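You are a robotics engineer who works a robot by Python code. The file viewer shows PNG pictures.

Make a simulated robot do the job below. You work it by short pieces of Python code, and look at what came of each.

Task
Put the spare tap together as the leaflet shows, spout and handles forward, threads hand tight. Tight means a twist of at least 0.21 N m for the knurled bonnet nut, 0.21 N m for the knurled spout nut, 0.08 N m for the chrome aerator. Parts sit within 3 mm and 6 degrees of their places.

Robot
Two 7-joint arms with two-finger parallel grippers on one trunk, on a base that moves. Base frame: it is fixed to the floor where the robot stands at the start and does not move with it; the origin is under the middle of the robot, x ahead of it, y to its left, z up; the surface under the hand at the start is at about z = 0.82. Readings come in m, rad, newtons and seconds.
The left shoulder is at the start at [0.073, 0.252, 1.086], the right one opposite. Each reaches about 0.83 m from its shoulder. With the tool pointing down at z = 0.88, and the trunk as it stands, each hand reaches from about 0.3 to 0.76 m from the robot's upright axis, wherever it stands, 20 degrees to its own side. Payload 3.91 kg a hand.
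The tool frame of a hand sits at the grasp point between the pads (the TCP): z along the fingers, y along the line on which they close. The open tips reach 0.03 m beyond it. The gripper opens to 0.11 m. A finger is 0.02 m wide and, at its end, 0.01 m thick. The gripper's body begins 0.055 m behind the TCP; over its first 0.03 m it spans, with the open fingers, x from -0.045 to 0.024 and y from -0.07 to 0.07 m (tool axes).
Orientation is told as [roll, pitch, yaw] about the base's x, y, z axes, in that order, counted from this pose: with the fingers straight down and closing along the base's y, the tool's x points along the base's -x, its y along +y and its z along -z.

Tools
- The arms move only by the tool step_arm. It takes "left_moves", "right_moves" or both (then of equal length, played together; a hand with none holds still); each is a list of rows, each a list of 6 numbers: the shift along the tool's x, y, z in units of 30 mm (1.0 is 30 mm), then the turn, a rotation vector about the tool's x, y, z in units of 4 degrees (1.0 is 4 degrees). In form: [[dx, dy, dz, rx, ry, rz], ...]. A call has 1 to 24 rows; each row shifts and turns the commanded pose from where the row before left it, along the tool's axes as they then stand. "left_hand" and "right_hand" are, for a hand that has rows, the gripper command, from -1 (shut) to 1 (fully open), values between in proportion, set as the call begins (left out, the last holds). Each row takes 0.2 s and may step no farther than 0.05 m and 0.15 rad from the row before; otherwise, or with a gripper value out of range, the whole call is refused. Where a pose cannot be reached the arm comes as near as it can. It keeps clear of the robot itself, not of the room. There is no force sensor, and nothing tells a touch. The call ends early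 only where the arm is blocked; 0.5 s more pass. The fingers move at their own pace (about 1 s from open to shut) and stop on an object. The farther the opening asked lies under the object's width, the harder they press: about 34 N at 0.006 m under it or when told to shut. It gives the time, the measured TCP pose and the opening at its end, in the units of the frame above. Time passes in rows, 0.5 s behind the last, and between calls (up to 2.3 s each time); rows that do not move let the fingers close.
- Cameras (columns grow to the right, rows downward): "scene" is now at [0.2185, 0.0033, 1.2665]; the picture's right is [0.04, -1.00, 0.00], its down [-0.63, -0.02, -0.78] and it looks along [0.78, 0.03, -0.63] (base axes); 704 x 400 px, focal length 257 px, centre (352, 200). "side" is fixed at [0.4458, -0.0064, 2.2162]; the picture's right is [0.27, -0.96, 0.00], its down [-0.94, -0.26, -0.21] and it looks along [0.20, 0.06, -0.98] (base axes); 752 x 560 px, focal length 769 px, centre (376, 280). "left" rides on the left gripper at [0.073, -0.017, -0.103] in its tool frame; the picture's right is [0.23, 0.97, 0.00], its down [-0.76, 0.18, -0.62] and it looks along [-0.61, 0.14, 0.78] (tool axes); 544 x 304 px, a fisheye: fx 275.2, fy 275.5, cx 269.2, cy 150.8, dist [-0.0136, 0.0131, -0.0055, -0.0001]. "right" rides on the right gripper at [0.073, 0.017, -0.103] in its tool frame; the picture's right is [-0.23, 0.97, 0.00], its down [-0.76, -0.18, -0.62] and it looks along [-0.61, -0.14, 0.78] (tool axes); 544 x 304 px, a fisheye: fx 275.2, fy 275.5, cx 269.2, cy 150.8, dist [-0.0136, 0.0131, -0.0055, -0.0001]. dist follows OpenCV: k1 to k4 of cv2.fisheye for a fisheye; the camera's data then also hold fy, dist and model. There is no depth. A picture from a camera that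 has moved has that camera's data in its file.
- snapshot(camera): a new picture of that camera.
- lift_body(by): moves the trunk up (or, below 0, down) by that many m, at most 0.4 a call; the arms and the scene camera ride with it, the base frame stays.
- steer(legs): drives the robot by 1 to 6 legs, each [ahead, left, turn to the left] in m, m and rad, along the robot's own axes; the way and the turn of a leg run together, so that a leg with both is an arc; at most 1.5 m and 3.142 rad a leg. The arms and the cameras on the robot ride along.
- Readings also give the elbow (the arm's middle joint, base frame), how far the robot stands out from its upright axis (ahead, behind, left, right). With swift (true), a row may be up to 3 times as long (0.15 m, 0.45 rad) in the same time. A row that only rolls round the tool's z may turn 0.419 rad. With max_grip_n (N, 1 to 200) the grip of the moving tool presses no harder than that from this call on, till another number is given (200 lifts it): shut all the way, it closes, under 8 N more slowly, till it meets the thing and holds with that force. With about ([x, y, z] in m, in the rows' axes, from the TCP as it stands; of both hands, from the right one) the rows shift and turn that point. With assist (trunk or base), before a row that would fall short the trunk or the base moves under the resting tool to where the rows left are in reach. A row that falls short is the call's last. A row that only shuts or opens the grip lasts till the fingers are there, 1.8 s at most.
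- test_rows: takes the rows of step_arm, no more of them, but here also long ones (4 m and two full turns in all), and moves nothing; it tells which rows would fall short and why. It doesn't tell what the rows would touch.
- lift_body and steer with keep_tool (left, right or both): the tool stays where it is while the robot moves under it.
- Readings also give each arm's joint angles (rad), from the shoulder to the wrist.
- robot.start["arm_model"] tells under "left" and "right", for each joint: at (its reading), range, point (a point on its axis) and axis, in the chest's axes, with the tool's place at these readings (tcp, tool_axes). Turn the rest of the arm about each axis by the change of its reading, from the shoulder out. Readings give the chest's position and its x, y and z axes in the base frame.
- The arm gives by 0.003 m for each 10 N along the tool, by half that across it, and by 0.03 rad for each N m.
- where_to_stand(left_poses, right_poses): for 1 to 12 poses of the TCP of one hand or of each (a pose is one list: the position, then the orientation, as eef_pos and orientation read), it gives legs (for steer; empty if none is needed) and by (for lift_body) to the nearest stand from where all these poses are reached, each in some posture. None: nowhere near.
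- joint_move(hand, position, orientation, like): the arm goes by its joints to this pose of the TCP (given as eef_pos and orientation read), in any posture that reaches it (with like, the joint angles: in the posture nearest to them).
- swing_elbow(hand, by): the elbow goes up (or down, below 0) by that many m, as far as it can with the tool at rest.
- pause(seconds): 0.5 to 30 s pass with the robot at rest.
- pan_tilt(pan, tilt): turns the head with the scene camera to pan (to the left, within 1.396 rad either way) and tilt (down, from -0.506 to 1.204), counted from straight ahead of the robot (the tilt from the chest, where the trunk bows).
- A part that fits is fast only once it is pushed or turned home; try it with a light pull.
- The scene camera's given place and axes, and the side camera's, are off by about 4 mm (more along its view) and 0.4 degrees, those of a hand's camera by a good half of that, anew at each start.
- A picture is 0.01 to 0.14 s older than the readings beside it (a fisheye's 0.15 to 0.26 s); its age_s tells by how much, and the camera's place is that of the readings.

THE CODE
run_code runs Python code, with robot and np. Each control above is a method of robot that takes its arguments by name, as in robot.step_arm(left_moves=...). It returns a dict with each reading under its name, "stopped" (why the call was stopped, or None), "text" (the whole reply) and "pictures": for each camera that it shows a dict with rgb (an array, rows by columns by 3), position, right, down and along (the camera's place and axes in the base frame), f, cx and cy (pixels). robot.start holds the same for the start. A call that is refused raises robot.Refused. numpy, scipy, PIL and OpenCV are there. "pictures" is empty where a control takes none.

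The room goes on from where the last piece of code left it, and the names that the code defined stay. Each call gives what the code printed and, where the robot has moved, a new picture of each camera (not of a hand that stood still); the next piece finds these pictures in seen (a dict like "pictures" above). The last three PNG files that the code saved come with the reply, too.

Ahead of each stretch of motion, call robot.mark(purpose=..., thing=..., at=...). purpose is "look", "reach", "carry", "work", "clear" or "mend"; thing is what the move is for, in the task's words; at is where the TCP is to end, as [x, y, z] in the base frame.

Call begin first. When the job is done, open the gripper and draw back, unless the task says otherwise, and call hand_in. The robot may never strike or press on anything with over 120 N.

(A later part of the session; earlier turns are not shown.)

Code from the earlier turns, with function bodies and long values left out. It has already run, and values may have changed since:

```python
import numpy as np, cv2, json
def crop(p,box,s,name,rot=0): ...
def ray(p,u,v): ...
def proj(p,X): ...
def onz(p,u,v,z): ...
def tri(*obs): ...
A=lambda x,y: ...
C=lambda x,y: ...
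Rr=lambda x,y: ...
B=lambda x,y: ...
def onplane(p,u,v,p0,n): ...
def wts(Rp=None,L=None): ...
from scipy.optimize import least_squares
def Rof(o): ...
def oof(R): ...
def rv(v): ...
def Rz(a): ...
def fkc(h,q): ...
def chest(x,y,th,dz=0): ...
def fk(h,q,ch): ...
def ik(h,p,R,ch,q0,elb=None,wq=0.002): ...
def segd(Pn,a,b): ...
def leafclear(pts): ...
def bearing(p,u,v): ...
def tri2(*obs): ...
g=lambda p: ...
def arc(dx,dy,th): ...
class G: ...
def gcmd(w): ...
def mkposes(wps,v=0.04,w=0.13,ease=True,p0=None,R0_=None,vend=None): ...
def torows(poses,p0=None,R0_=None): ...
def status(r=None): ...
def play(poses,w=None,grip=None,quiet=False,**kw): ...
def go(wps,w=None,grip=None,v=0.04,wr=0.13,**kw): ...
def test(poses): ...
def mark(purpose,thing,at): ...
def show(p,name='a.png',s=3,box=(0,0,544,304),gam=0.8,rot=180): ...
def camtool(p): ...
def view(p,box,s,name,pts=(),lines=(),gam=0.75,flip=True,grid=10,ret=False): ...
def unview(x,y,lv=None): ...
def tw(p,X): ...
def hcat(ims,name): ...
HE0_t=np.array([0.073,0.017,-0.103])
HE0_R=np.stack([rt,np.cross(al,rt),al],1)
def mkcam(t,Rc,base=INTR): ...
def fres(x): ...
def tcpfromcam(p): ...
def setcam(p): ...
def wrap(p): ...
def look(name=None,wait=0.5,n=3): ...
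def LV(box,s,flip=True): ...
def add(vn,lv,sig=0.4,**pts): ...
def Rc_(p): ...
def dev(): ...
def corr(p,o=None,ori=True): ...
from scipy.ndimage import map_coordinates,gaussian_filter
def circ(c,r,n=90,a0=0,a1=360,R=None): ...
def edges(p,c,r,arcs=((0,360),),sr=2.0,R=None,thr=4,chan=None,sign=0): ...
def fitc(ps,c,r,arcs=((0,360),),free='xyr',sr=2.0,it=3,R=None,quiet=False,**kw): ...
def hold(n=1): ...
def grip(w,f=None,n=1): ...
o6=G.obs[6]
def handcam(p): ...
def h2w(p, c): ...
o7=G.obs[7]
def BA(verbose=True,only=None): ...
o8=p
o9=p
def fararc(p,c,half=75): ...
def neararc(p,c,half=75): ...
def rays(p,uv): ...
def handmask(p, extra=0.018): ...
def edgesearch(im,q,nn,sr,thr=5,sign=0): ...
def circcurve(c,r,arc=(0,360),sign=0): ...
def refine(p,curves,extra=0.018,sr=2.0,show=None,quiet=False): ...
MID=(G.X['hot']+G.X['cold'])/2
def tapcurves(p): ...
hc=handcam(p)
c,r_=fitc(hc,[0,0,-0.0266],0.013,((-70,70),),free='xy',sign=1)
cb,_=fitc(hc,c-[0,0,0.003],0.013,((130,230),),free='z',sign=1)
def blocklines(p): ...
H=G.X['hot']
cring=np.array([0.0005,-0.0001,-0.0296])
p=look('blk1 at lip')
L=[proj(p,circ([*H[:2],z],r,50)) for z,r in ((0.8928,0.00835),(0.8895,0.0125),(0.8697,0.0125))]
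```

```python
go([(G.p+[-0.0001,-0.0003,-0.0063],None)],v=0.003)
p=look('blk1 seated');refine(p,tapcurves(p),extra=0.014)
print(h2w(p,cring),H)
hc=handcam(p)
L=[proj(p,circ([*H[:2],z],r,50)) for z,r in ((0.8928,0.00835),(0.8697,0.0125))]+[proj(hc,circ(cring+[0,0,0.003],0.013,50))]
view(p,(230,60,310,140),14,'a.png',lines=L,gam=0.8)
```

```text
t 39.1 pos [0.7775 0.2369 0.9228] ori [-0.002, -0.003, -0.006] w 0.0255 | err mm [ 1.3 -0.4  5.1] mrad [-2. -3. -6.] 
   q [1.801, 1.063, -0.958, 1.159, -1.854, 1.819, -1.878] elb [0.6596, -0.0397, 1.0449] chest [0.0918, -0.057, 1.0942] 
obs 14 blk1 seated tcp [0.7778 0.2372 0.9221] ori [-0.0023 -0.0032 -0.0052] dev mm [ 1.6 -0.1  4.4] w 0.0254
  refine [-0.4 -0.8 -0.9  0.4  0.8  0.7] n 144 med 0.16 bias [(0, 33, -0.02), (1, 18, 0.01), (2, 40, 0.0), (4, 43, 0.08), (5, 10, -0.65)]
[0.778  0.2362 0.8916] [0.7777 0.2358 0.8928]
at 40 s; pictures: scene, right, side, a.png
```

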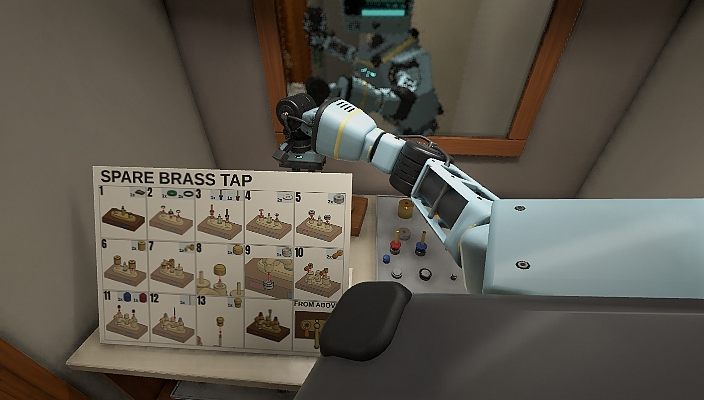

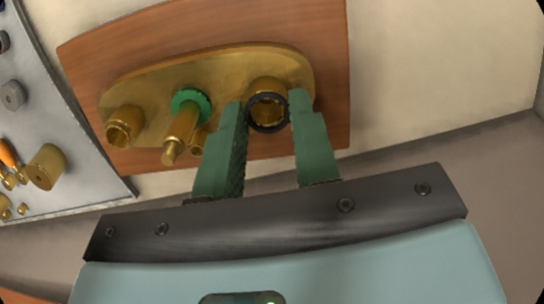

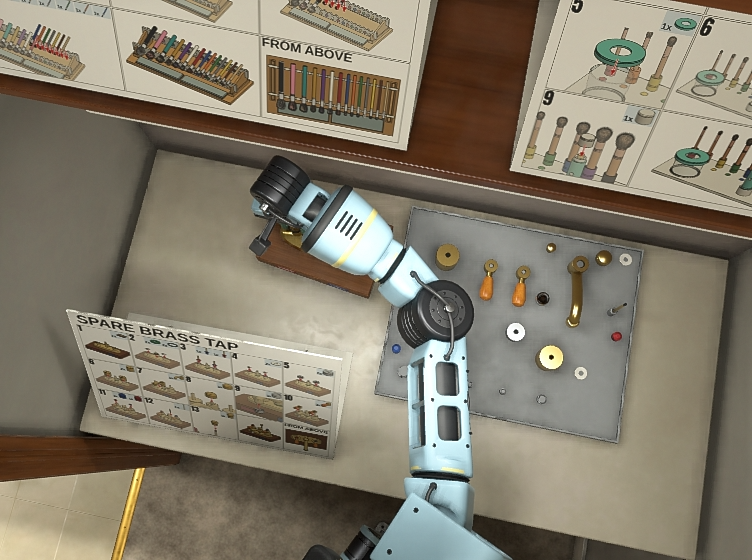

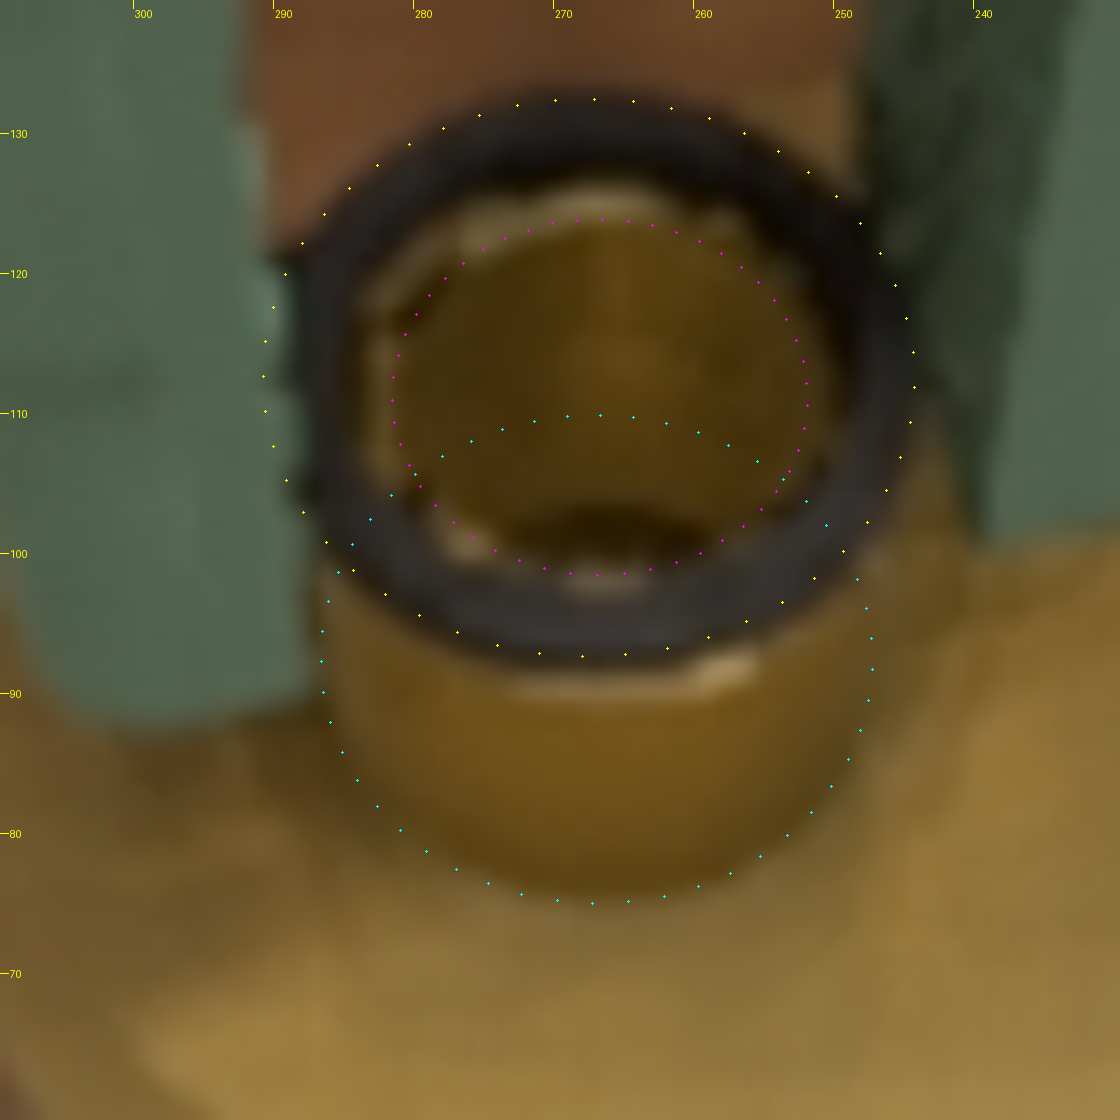

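```python
mark('clear','black O-ring',[0.777,0.235,0.97])
play([(G.p+[0,0,0.0025],G.R)],w=0.038)
p=look('blk1 released');refine(p,tapcurves(p),extra=0.014)
L=[proj(p,circ([*H[:2],z],r,50)) for z,r in ((0.8928,0.00835),(0.8697,0.0125),(0.8928,0.013))]
view(p,(230,60,310,140),14,'a.png',lines=L,gam=0.7)
fitc(p,[*H[:2],0.8935],0.013,((-70,70),),free='xy',sign=1,sr=3)
fitc(p,[*H[:2],0.8935],0.013,((-70,70),),free='z',sign=1,sr=3)
```

```text
t 40.3 pos [0.7759 0.2362 0.9223] ori [-0.004, -0.003, -0.006] w 0.0386 | err mm [-0.3 -1.1  2.1] mrad [-4. -3. -6.] 
   q [1.798, 1.066, -0.958, 1.164, -1.852, 1.817, -1.874] elb [0.659, -0.0436, 1.045] chest [0.0922, -0.0567, 1.0942] 
obs 15 blk1 released tcp [0.7781 0.2362 0.9213] ori [-0.0023 -0.0033 -0.0065] dev mm [ 1.9 -1.1  1.1] w 0.0386
  refine [-0.6 -0.7 -1.5  0.6  0.7  0.7] n 133 med 0.18 bias [(0, 25, 0.05), (1, 20, -0.04), (2, 40, -0.02), (4, 39, 0.03), (5, 9, -0.53)]
  circle [0.7786 0.2358 0.8935] dia 26.00 n 35 med 0.21
  circle [0.7777 0.2358 0.8948] dia 26.00 n 35 med 0.29
at 41 s; pictures: scene, right, side, a.png
```

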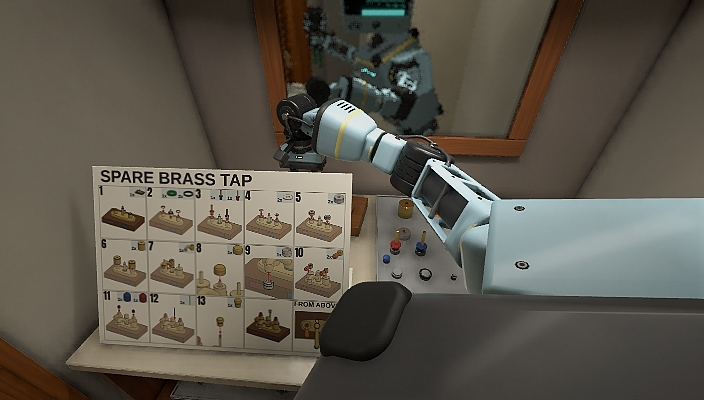

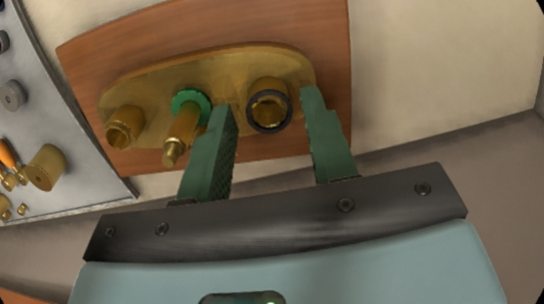

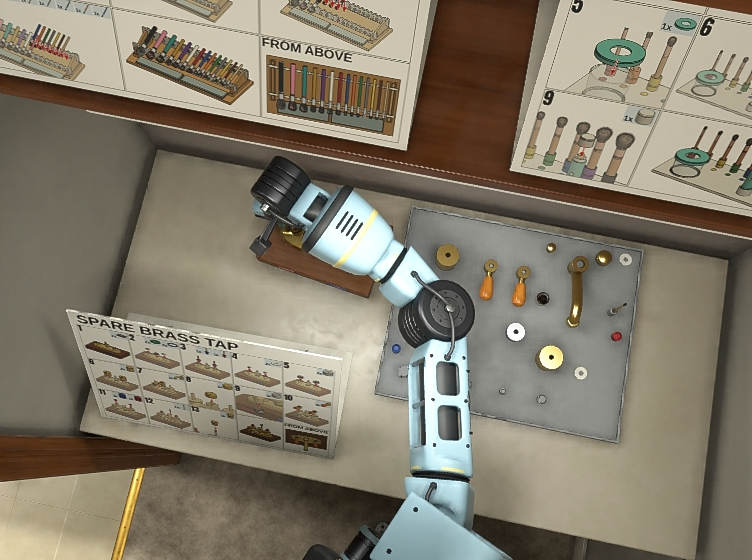

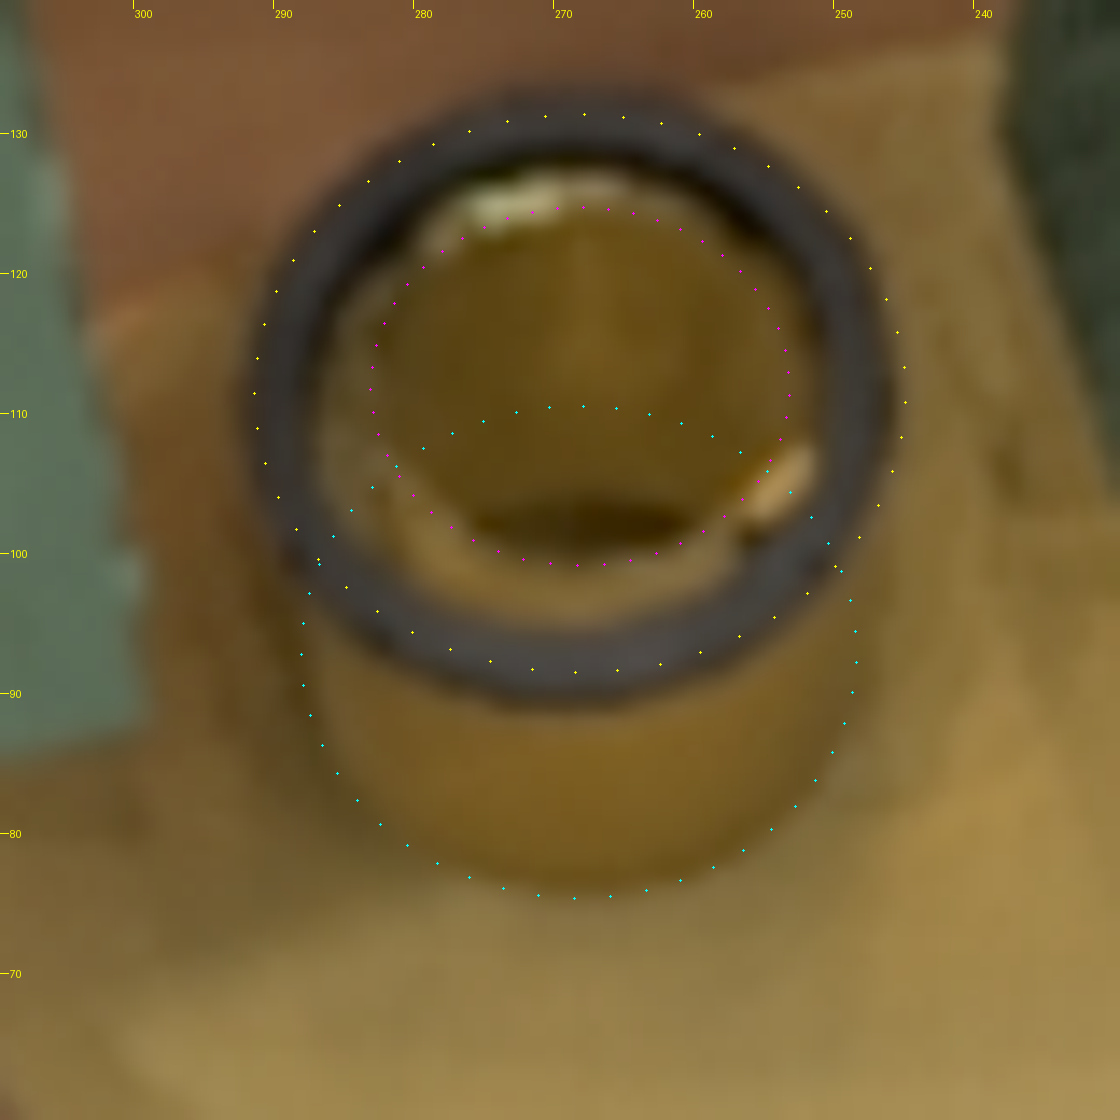

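```python
mark('mend','black O-ring',[0.779,0.236,0.922])
go([(G.p+[0,0.0005,0.0018],None)])
grip(0,4)
p=look('blk1 pinched',wait=0)
a=view(p,(230,60,310,140),9,'',gam=0.7,ret=True)
go([(G.p+[0.0014,0,0],None)])
p=look('blk1 shifted',wait=0)
b=view(p,(230,60,310,140),9,'',gam=0.7,ret=True);hcat([a,b],'b.png')
grip(0.036)
p=look('blk1 released2');refine(p,tapcurves(p),extra=0.014)
L=[proj(p,circ([*H[:2],z],r,50)) for z,r in ((0.8928,0.00835),(0.8697,0.0125),(0.8928,0.013))]
view(p,(230,60,310,140),14,'a.png',lines=L,gam=0.7)
```

```text
t 41.3 pos [0.7778 0.2365 0.9242] ori [-0.004, -0.003, -0.006] w 0.0386 | err mm [ 1.6 -1.3  2.2] mrad [-4. -3. -6.] 
   q [1.803, 1.063, -0.958, 1.161, -1.854, 1.822, -1.876] elb [0.6574, -0.0406, 1.0444] chest [0.0922, -0.0567, 1.0942] 
t 42.7 pos [0.7779 0.2365 0.9242] ori [-0.004, -0.003, -0.006] w 0.0255 | err mm [ 1.7 -1.3  2.2] mrad [-4. -3. -6.] 
   q [1.803, 1.063, -0.958, 1.161, -1.854, 1.822, -1.876] elb [0.6574, -0.0406, 1.0444] chest [0.0923, -0.0567, 1.0942] 
obs 16 blk1 pinched tcp [0.7775 0.2367 0.9227] ori [-0.0031 -0.0022 -0.0052] dev mm [ 1.3 -1.1  0.7] w 0.0255
t 43.2 pos [0.7772 0.2362 0.9234] ori [-0.004, -0.003, -0.006] w 0.0255 | err mm [-0.4 -1.6  1.4] mrad [-4. -3. -6.] 
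   q [1.805, 1.061, -0.958, 1.155, -1.855, 1.822, -1.88] elb [0.6581, -0.0374, 1.0481] chest [0.0923, -0.0567, 1.0942] 
obs 17 blk1 shifted tcp [0.7773 0.2374 0.9229] ori [-0.0015 -0.0027 -0.0042] dev mm [-0.3 -0.4  0.9] w 0.0255
t 44.2 pos [0.7772 0.2362 0.9233] ori [-0.004, -0.003, -0.006] w 0.0356 | err mm [-0.4 -1.6  1.3] mrad [-4. -3. -6.] 
   q [1.805, 1.061, -0.958, 1.155, -1.855, 1.822, -1.88] elb [0.6581, -0.0374, 1.0481] chest [0.0923, -0.0567, 1.0942] 
obs 18 blk1 released2 tcp [0.7773 0.2374 0.9228] ori [-0.0016 -0.0027 -0.0041] dev mm [-0.3 -0.4  0.8] w 0.0356
  refine [ 0.7 -0.9 -1.   0.2 -0.1  1.4] n 141 med 0.18 bias [(0, 26, 0.09), (1, 19, -0.07), (2, 40, 0.02), (4, 44, 0.12), (5, 12, -0.38)]
at 45 s; pictures: scene, side, b.png, a.png
```

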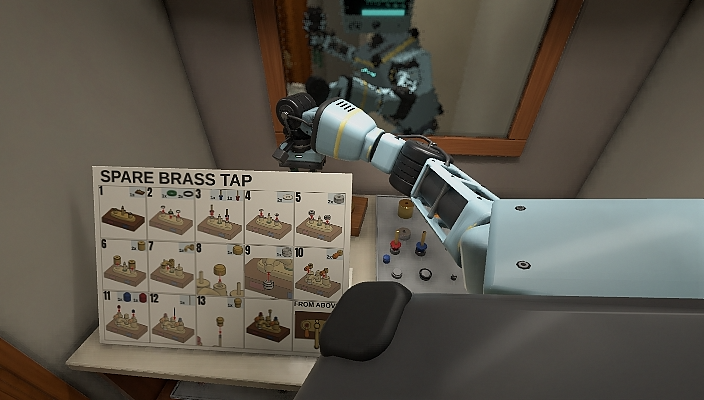

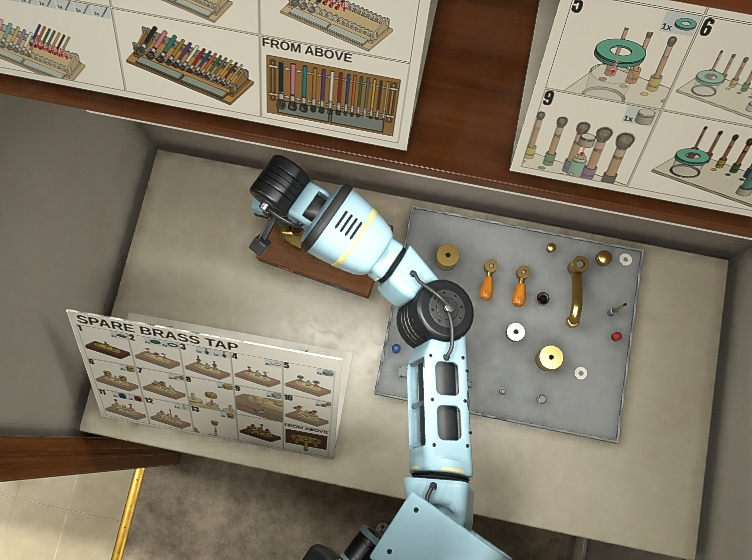

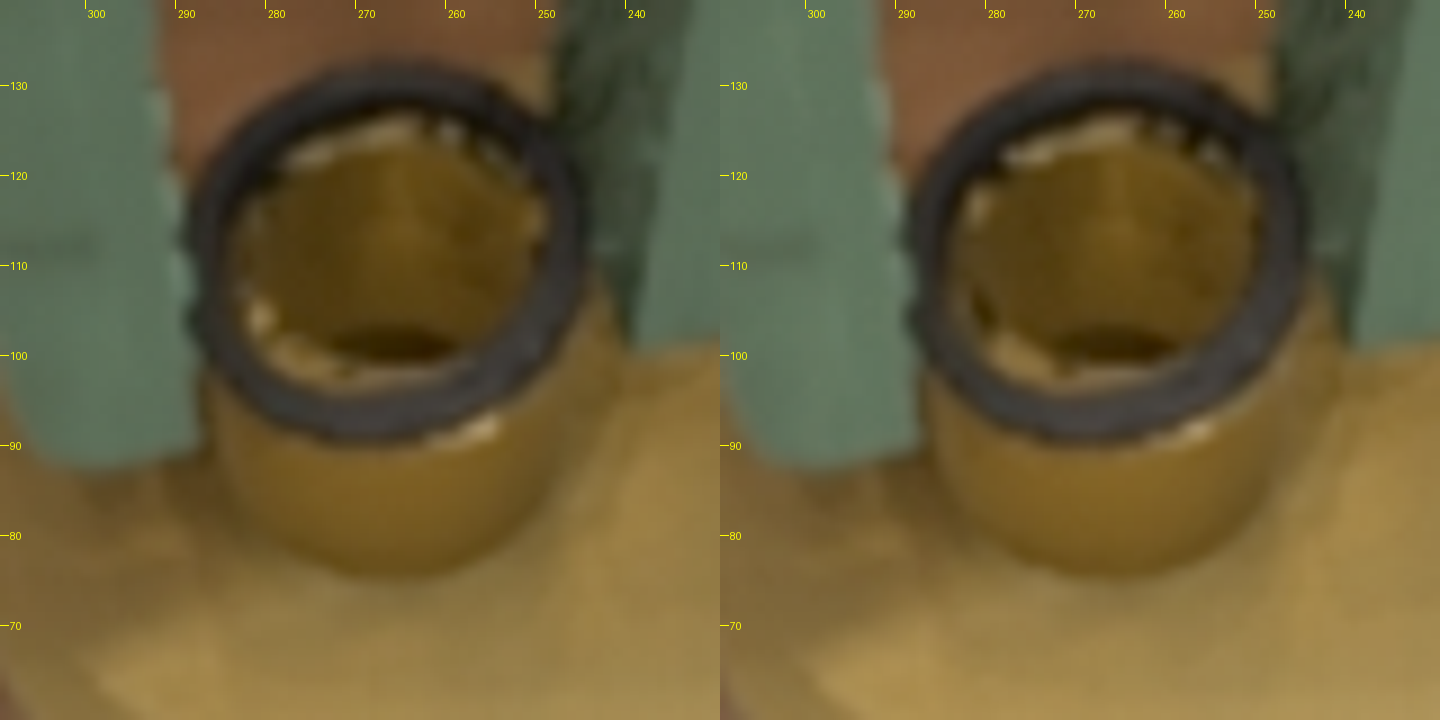

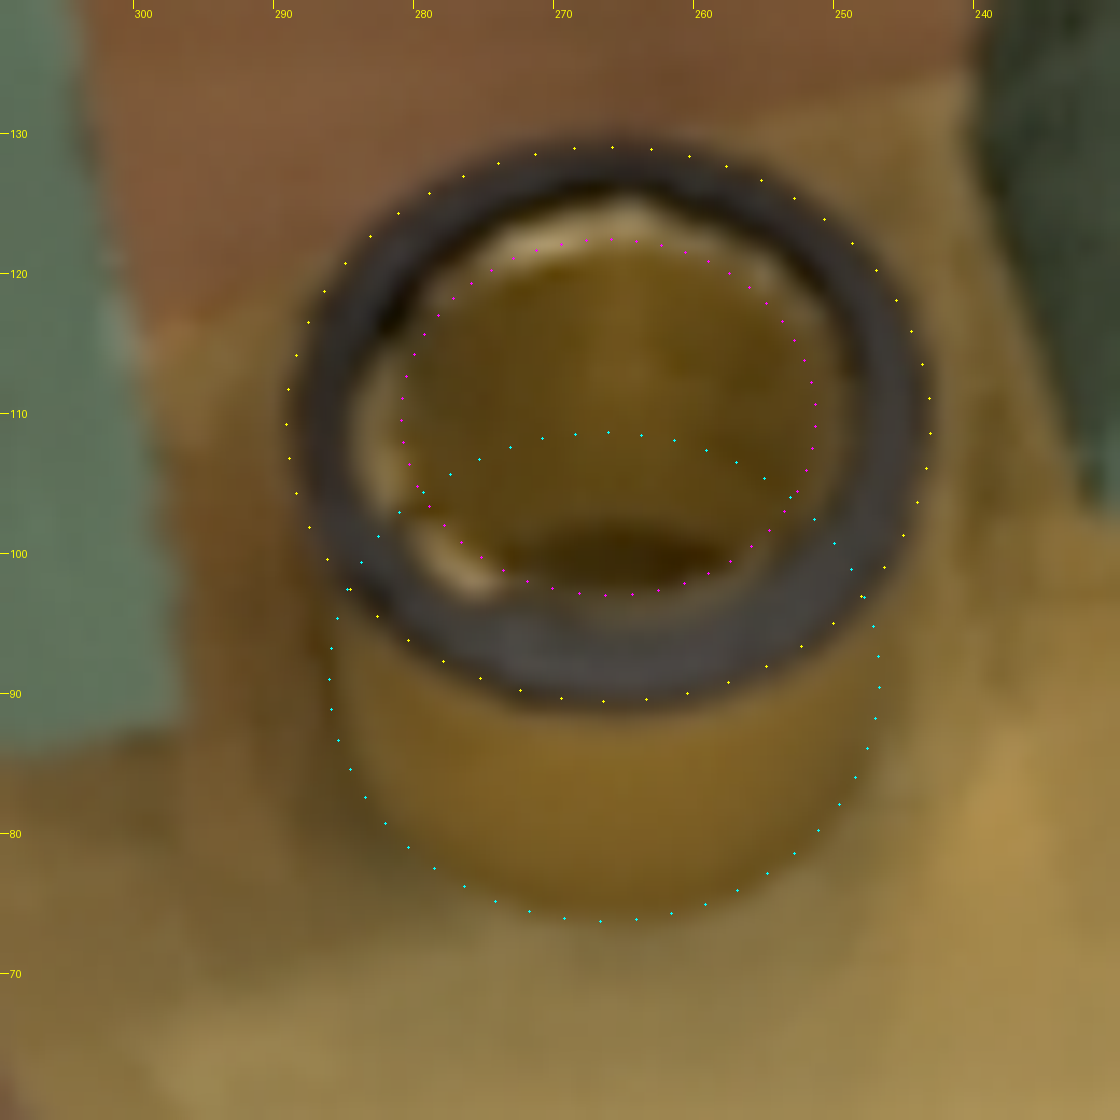

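```python
mark('reach','black O-ring',[0.5892,-0.0763,0.8637])
go([(G.p+[0,0,0.03],None),([0.768,0.215,0.98],[0,0,0]),([0.69,0.03,0.975],None),([0.605,-0.068,0.94],None),([0.5890,-0.0763,0.89],None),([0.5888,-0.0763,0.8632],[0,0,0])],w=0.038)
p=look('blk2 low')
hc=handcam(p)
fitc(p,[0.5892,-0.0763,0.8363],0.013,((-80,80),),sr=3,sign=1)
c,r_=fitc(hc,[0,0,0.8363-p['t'][2]],0.013,((-80,80),),sr=3,sign=1)
view(p,(190,70,350,160),10,'a.png',gam=0.6)
```

```text
t 48.0 pos [ 0.5896 -0.077   0.8637] ori [0.003, -0.003, -0.004] w 0.0374 | err mm [ 0.8 -0.7  0.5] mrad [ 3. -3. -4.] 
   q [1.737, 2.218, -1.517, 2.503, -1.635, 1.246, -1.592] elb [0.5528, -0.3698, 1.1536] chest [0.0918, -0.0554, 1.0978] 
obs 19 blk2 low tcp [ 0.5879 -0.0768  0.8622] ori [ 0.0034 -0.0006 -0.005 ] dev mm [-0.9 -0.5 -1. ] w 0.0374
  circle [ 0.5872 -0.0765  0.8363] dia 25.71 n 40 med 0.07
  circle [-0.0007  0.0002 -0.0259] dia 25.73 n 40 med 0.08
at 48 s; pictures: scene, right, side, a.png
```

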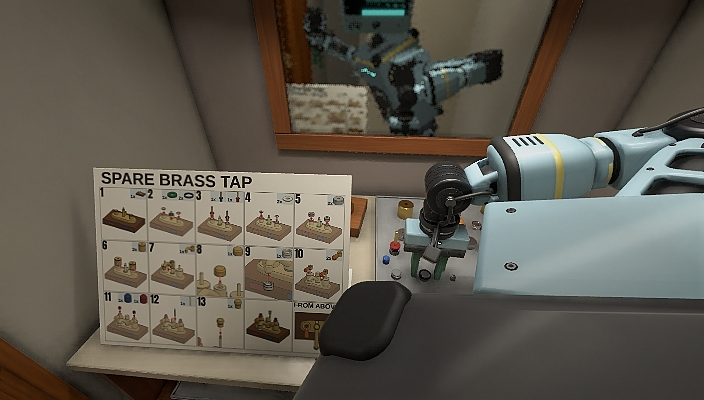

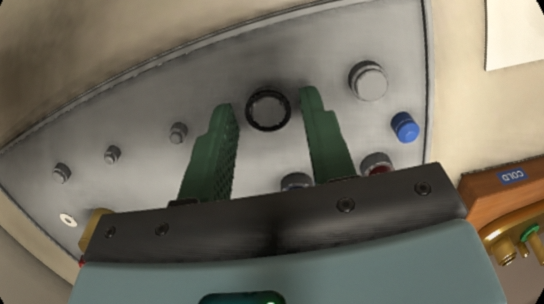

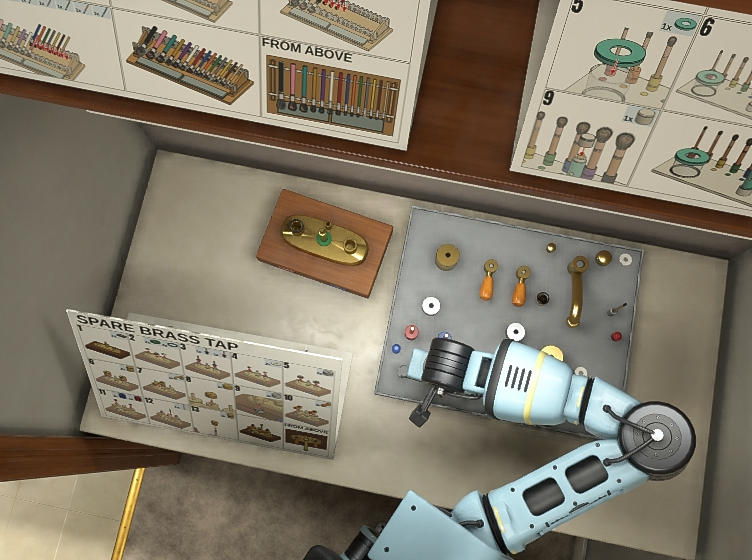

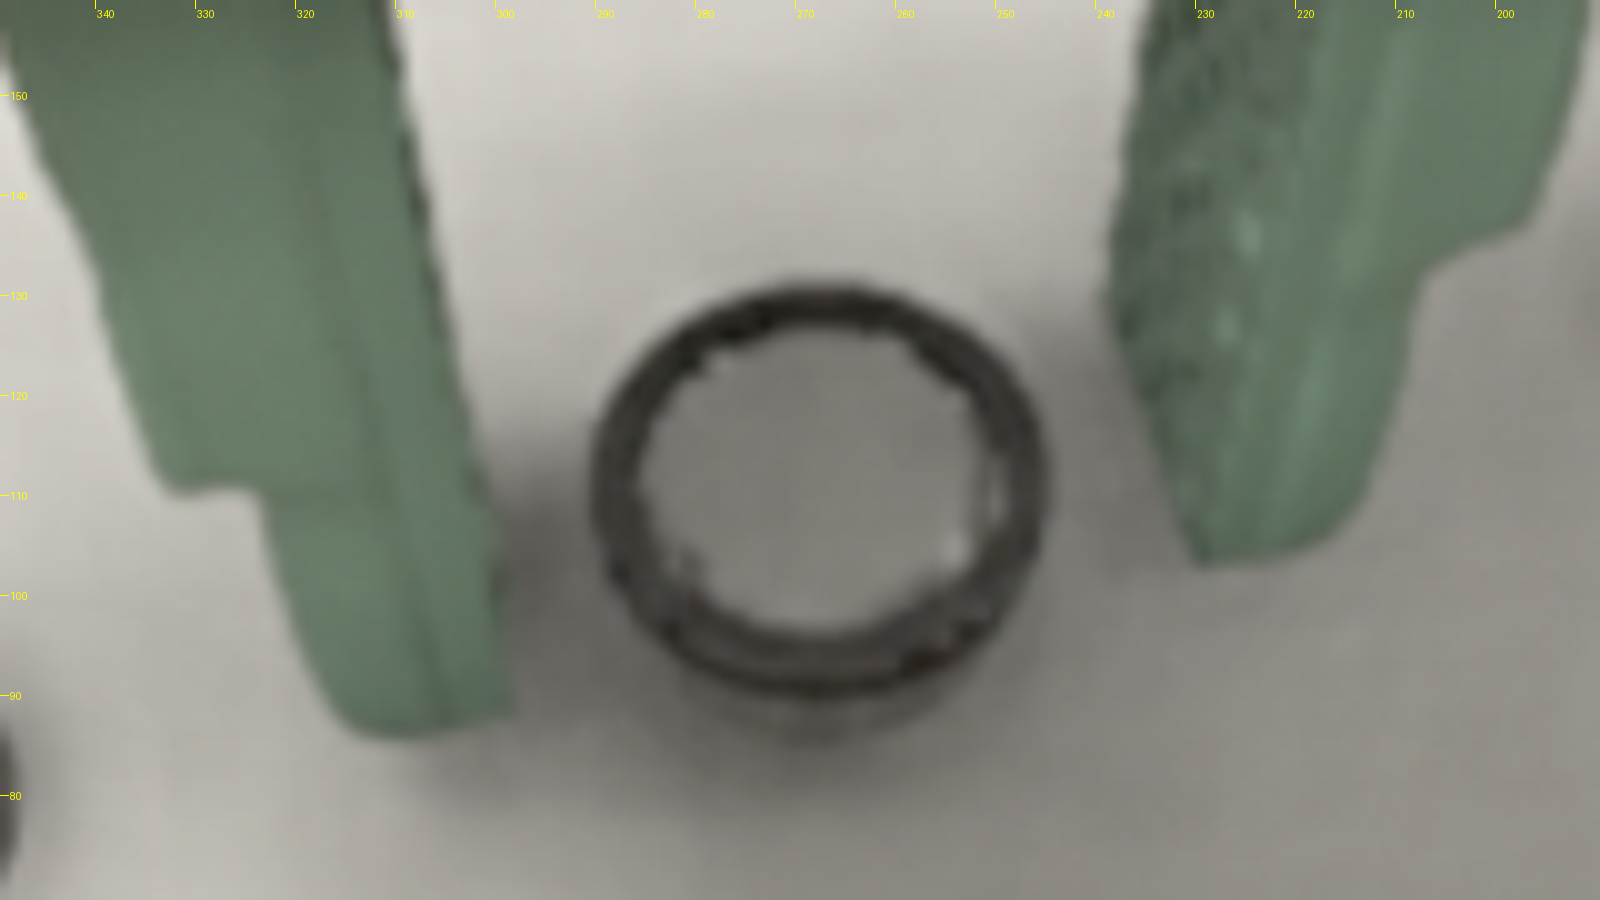

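```python
grip(0,10)
pg=look('blk2 gripped',wait=0)
Cd=G.X['cold'];G.tap['hot']=False
mark('carry','black O-ring',[Cd[0],Cd[1],0.921])
go([(G.p+[0,0,0.012],None),([0.593,-0.074,0.91],[0,0,0]),([0.64,-0.04,0.955],None),([0.74,0.09,0.97],None),([Cd[0],Cd[1]+0.001,0.95],None),([Cd[0]-0.0005,Cd[1]+0.001,0.9265],[0,0,0])])
p=look('blk2 over cold');refine(p,tapcurves(p),extra=0.014)
for q in (G.obs[11],G.obs[12],G.obs[19],pg,p):
    fitc(handcam(q),[0,0,-0.0268],0.013,((-70,70),),free='xyr',sign=1);fitc(handcam(q),[0,0,-0.0298],0.013,((130,230),),free='x',sign=1)
L=[proj(p,circ([*Cd[:2],z],r,50)) for z,r in ((0.8928,0.00835),(0.8895,0.0125),(0.8697,0.0125))]
view(p,(230,60,310,140),12,'a.png',lines=L,gam=0.7)
view(p,(330,40,460,140),10,'b.png',lines=[proj(p,circ([*H[:2],0.894],0.013,50)),proj(p,circ([*H[:2],0.891],0.013,50))],gam=0.7)
```

```text
t 49.6 pos [ 0.5895 -0.0771  0.864 ] ori [-0.001, -0.002, 0.002] w 0.0256 | err mm [ 0.7 -0.8  0.8] mrad [-1. -2.  2.] 
   q [1.733, 2.215, -1.511, 2.503, -1.635, 1.25, -1.593] elb [0.5524, -0.3663, 1.1539] chest [0.0918, -0.0555, 1.0978] 
obs 20 blk2 gripped tcp [ 0.5897 -0.0756  0.8631] ori [-0.0009 -0.002   0.0012] dev mm [ 0.9  0.7 -0.1] w 0.0256
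t 52.2 pos [0.7708 0.1335 0.929 ] ori [-0.001, -0.002, 0.002] w 0.0255 | err mm [ 0.7 -0.9  2.5] mrad [-1. -2.  2.] 
   q [1.642, 1.415, -0.944, 1.529, -1.649, 1.737, -1.812] elb [0.6677, -0.1532, 1.0676] chest [0.0911, -0.057, 1.0997] 
obs 21 blk2 over cold tcp [0.7693 0.1331 0.9275] ori [-0.0006 -0.0033  0.0006] dev mm [-0.8 -1.3  1. ] w 0.0255
  refine [ 0.4  0.4 -0.6 -0.5  1.3  1.1] n 105 med 0.13 bias [(0, 35, -0.0), (1, 24, 0.2), (2, 28, 0.01), (4, 18, -0.69)]
  circle [-0.     -0.0002 -0.0268] dia 26.01 n 35 med 0.09
  circle [ 0.0001  0.     -0.0298] dia 26.00 n 25 med 0.17
  circle [ 0.0013 -0.0002 -0.0268] dia 25.25 n 35 med 0.09
  circle [ 0.0001  0.     -0.0298] dia 26.00 n 25 med 0.37
  circle [-0.0002  0.0001 -0.0268] dia 26.07 n 35 med 0.05
  circle [ 0.      0.     -0.0298] dia 26.00 n 25 med 0.17
  circle [ 0.0003 -0.0003 -0.0268] dia 25.85 n 35 med 0.10
  circle [ 0.0003  0.     -0.0298] dia 26.00 n 25 med 0.59
  circle [ 0.0003 -0.0002 -0.0268] dia 26.18 n 33 med 0.11
  circle [ 0.0003  0.     -0.0298] dia 26.00 n 17 med 0.33
at 53 s; pictures: scene, right, side, a.png, b.png
```

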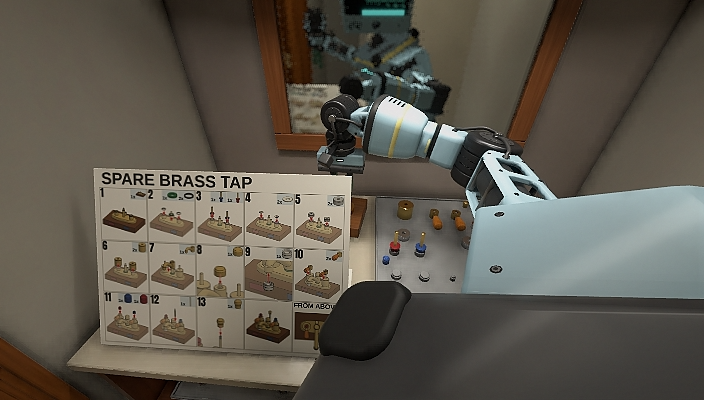

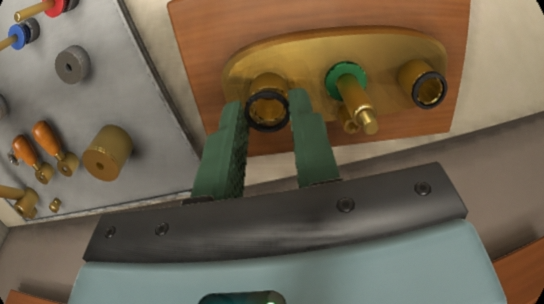

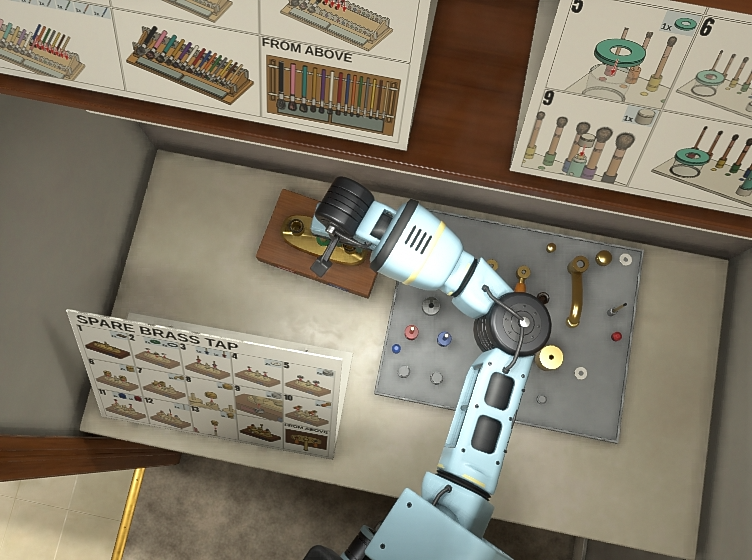

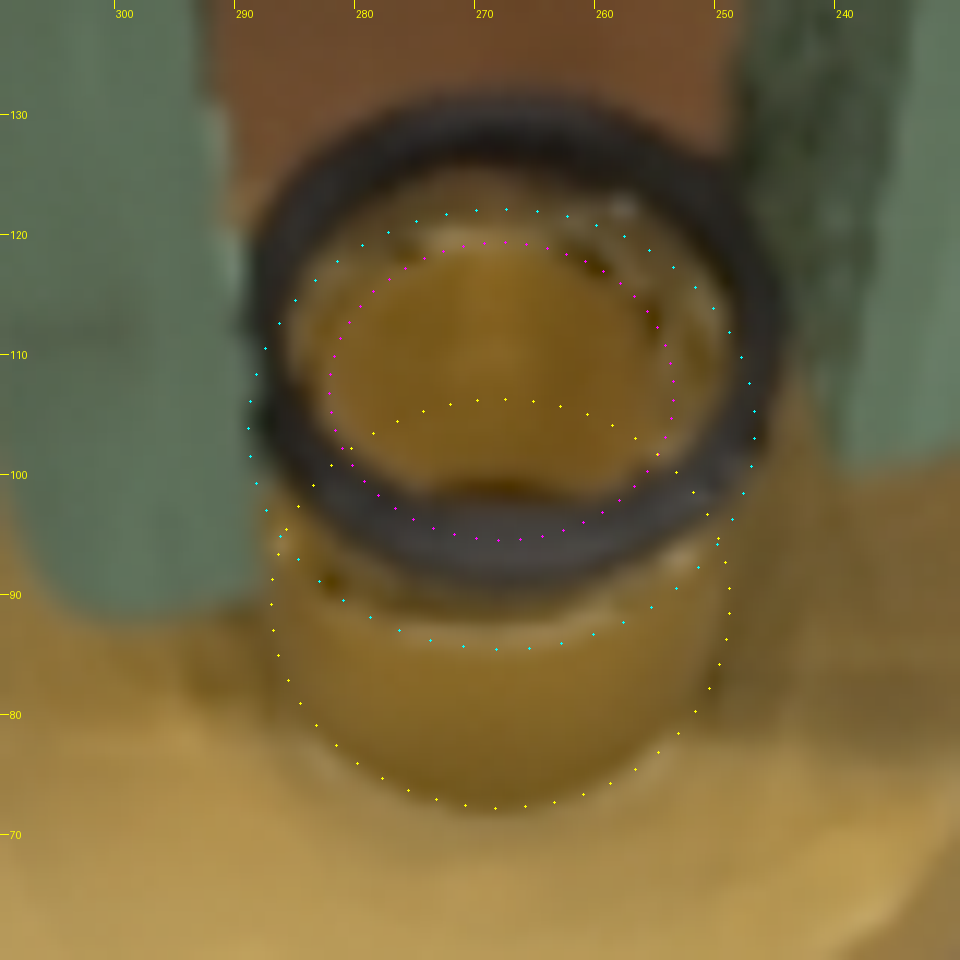

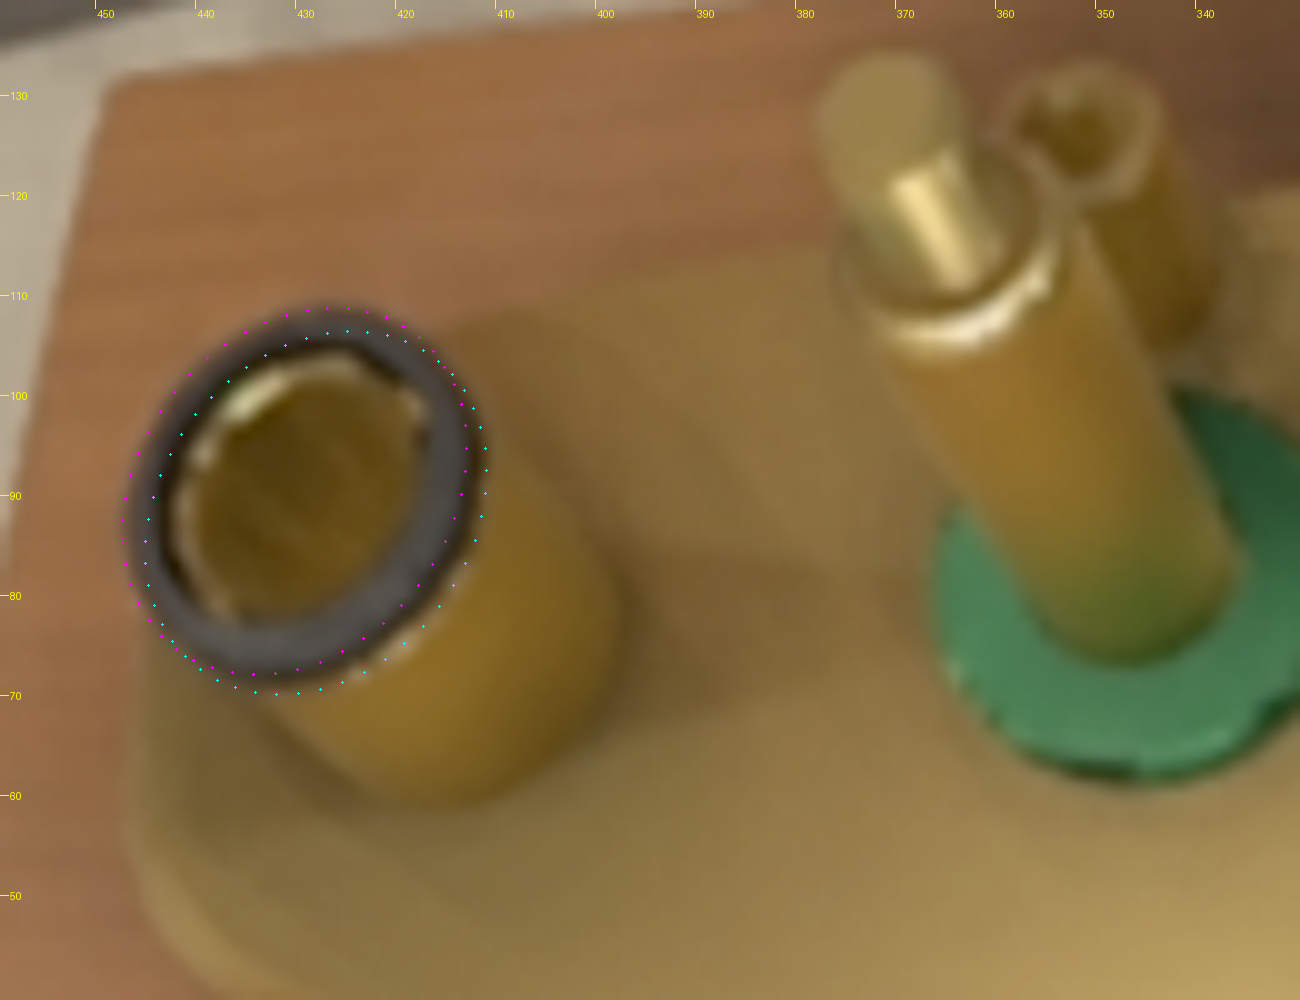

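```python
cring=np.array([0.0003,-0.0002,-0.0298]);print(h2w(p,cring),Cd)
go([(G.p+[0.0007,0.0001,-0.002],None),(G.p+[0.0007,0.0001,-0.0056],None)],v=0.002)
p=look('blk2 down');refine(p,tapcurves(p),extra=0.014);print(h2w(p,cring))
L=[proj(p,circ([*Cd[:2],z],r,50)) for z,r in ((0.8928,0.00835),(0.8697,0.0125))]
view(p,(230,60,310,140),12,'a.png',lines=L,gam=0.7)
```

```text
[0.7701 0.1333 0.8971] [0.7706 0.1334 0.8927]
t 54.0 pos [0.7713 0.1334 0.9236] ori [0.001, -0.002, 0.002] w 0.0255 | err mm [ 0.5 -1.1  2.7] mrad [ 1. -2.  2.] 
   q [1.63, 1.415, -0.949, 1.524, -1.651, 1.719, -1.817] elb [0.6687, -0.1555, 1.0713] chest [0.0909, -0.0571, 1.0997] 
obs 22 blk2 down tcp [0.7712 0.1334 0.9225] ori [-0.0004 -0.0036  0.0013] dev mm [ 0.4 -1.2  1.6] w 0.0255
  refine [ 0.5  0.7 -1.1 -0.7  1.5  0.8] n 106 med 0.16 bias [(0, 35, 0.03), (1, 23, 0.26), (2, 29, 0.04), (4, 19, -0.45)]
[0.7721 0.1338 0.8915]
at 55 s; pictures: scene, right, side, a.png
```

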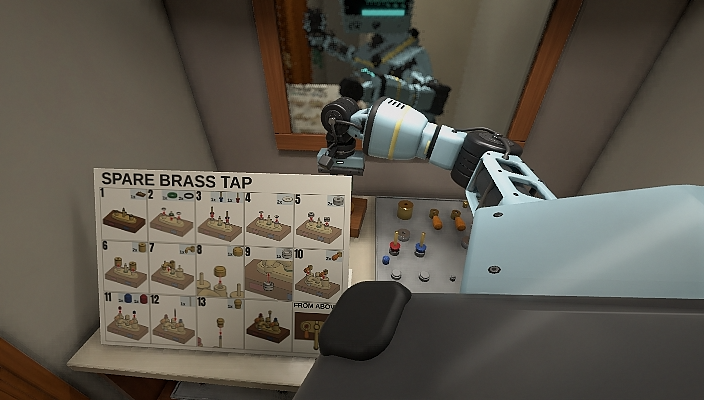

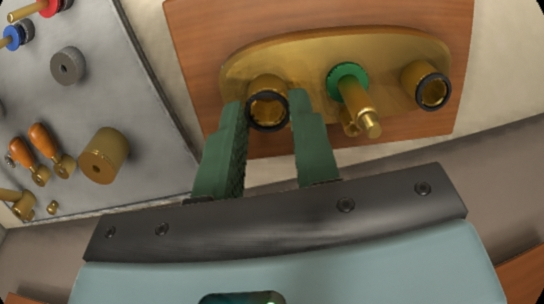

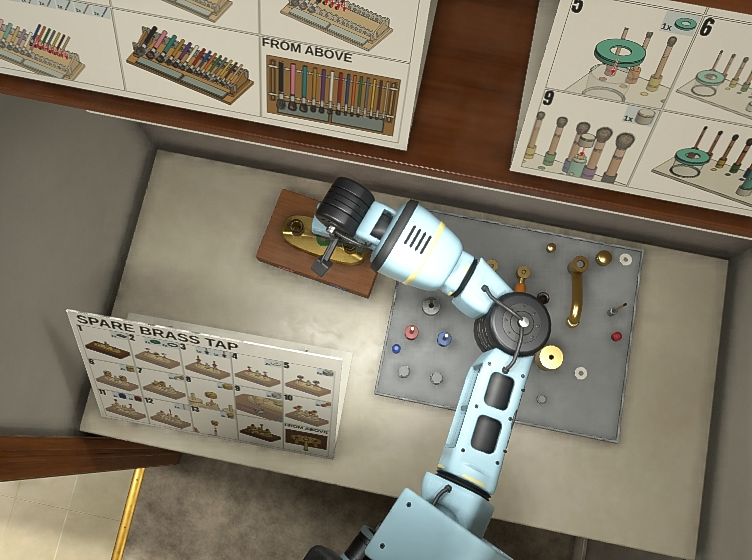

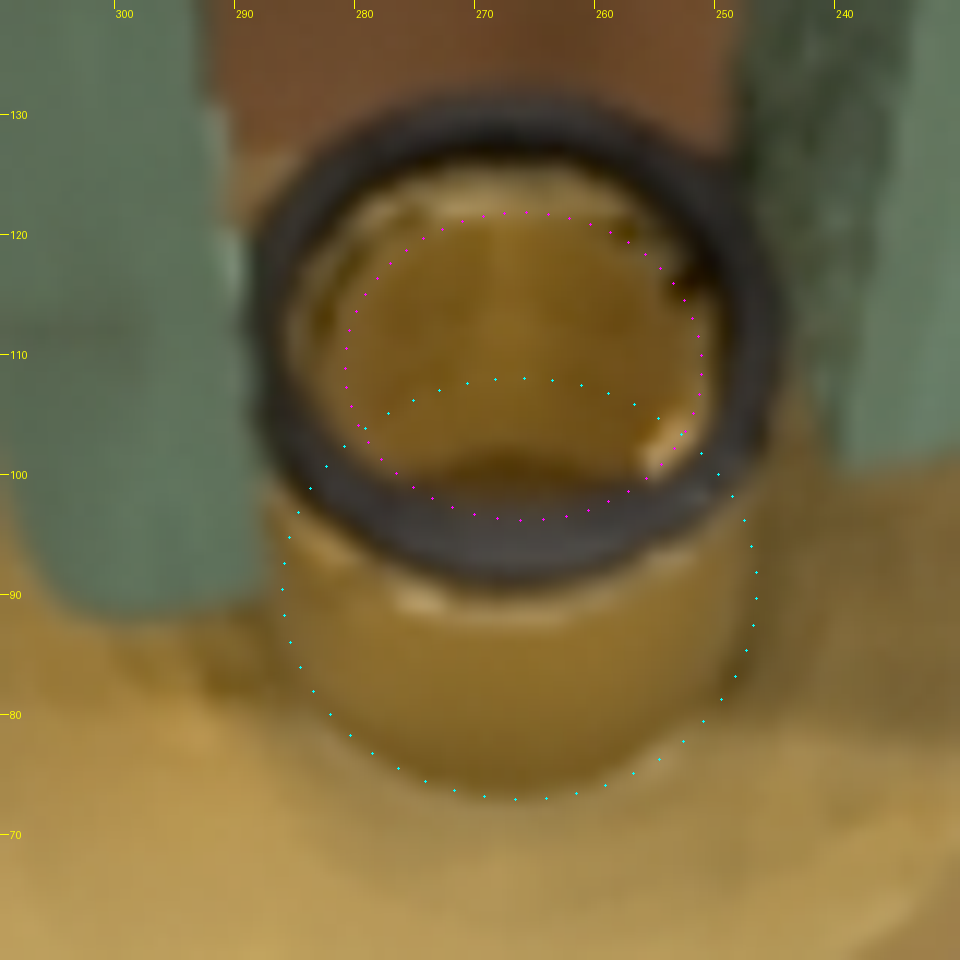

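```python
def sil(q,c0,r,h,arcs_far=((-88,88),),arcs_near=((92,268),),free='xyz',sign=1,R=None,sr=2.0,quiet=False,**kw):
    # silhouette of a short cylinder: top rim on the far side, bottom rim on the near side; c0 = top centre
    x=np.array(list(c0)+[r,h],float);idx=['xyzrh'.index(k) for k in free]
    a=np.degrees(np.arctan2(c0[1]-q['position'][1],c0[0]-q['position'][0]));sh=lambda A_:[(u+a,v+a) for u,v in A_]
    for it in range(3):
        e1=edges(q,x[:3],x[3],sh(arcs_far),sr if it==0 else 1.3,sign=sign,**kw);e2=edges(q,x[:3]-[0,0,x[4]],x[3],sh(arcs_near),sr if it==0 else 1.3,sign=sign,**kw)
        D=[rays(q,e1),rays(q,e2)]
        def f(y):
            z=x.copy();z[idx]=y;rr=[]
            for d,c in zip(D,(z[:3],z[:3]-[0,0,z[4]])):
                t=(c[2]-q['position'][2])/d[:,2];rr.append((np.linalg.norm(q['position']+d*t[:,None]-c,axis=1)-z[3])/t*275)
            return np.concatenate(rr)
        s=least_squares(f,x[idx],loss='cauchy',f_scale=0.3,x_scale=0.001);x[idx]=s.x
    G.E=[e1,e2]
    if not quiet: print('  sil',x[:3].round(4),'dia %.2f h %.2f'%(x[3]*2000,x[4]*1000),'n',len(s.fun),'med %.2f'%np.median(np.abs(s.fun)))
    return x
for i in (11,19,18): print(i);sil(handcam(G.obs[i]),[0,0,-0.027],0.013,0.0025);sil(handcam(G.obs[i]),[0,0,-0.027],0.013,0.0025,free='xyzh')
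for i in (20,21,22,13,14): print(i);sil(handcam(G.obs[i]),[0,0,-0.027],0.013,0.0025,((-65,65),),((115,245),))
ims=[view(G.obs[i],(236,66,300,138),8,'',gam=0.7,ret=True) for i in (18,22,14)];hcat(ims,'a.png')
```

```text
11
  sil [-0.0003 -0.0001 -0.0264] dia 26.00 h 2.50 n 88 med 0.09
  sil [ 0.0001 -0.0002 -0.0269] dia 26.00 h 2.87 n 88 med 0.10
19
  sil [-0.      0.0001 -0.0271] dia 26.00 h 2.50 n 88 med 0.10
  sil [ 0.0005 -0.0001 -0.0278] dia 26.00 h 2.97 n 88 med 0.10
18
  sil [-0.0003 -0.0009 -0.0285] dia 26.00 h 2.50 n 85 med 0.11
  sil [-0.0008 -0.0008 -0.0277] dia 26.00 h 2.00 n 85 med 0.10
20
  sil [-0.0002 -0.0003 -0.0261] dia 26.00 h 2.50 n 64 med 0.14
21
  sil [ 0.     -0.0002 -0.0263] dia 26.00 h 2.50 n 54 med 0.14
22
  sil [ 0.     -0.0003 -0.0262] dia 26.00 h 2.50 n 58 med 0.20
13
  sil [-0.0006 -0.     -0.0246] dia 26.00 h 2.50 n 60 med 0.22
14
  sil [ 0.0003 -0.0002 -0.0257] dia 26.00 h 2.50 n 64 med 0.14
at 55 s; pictures: a.png
```

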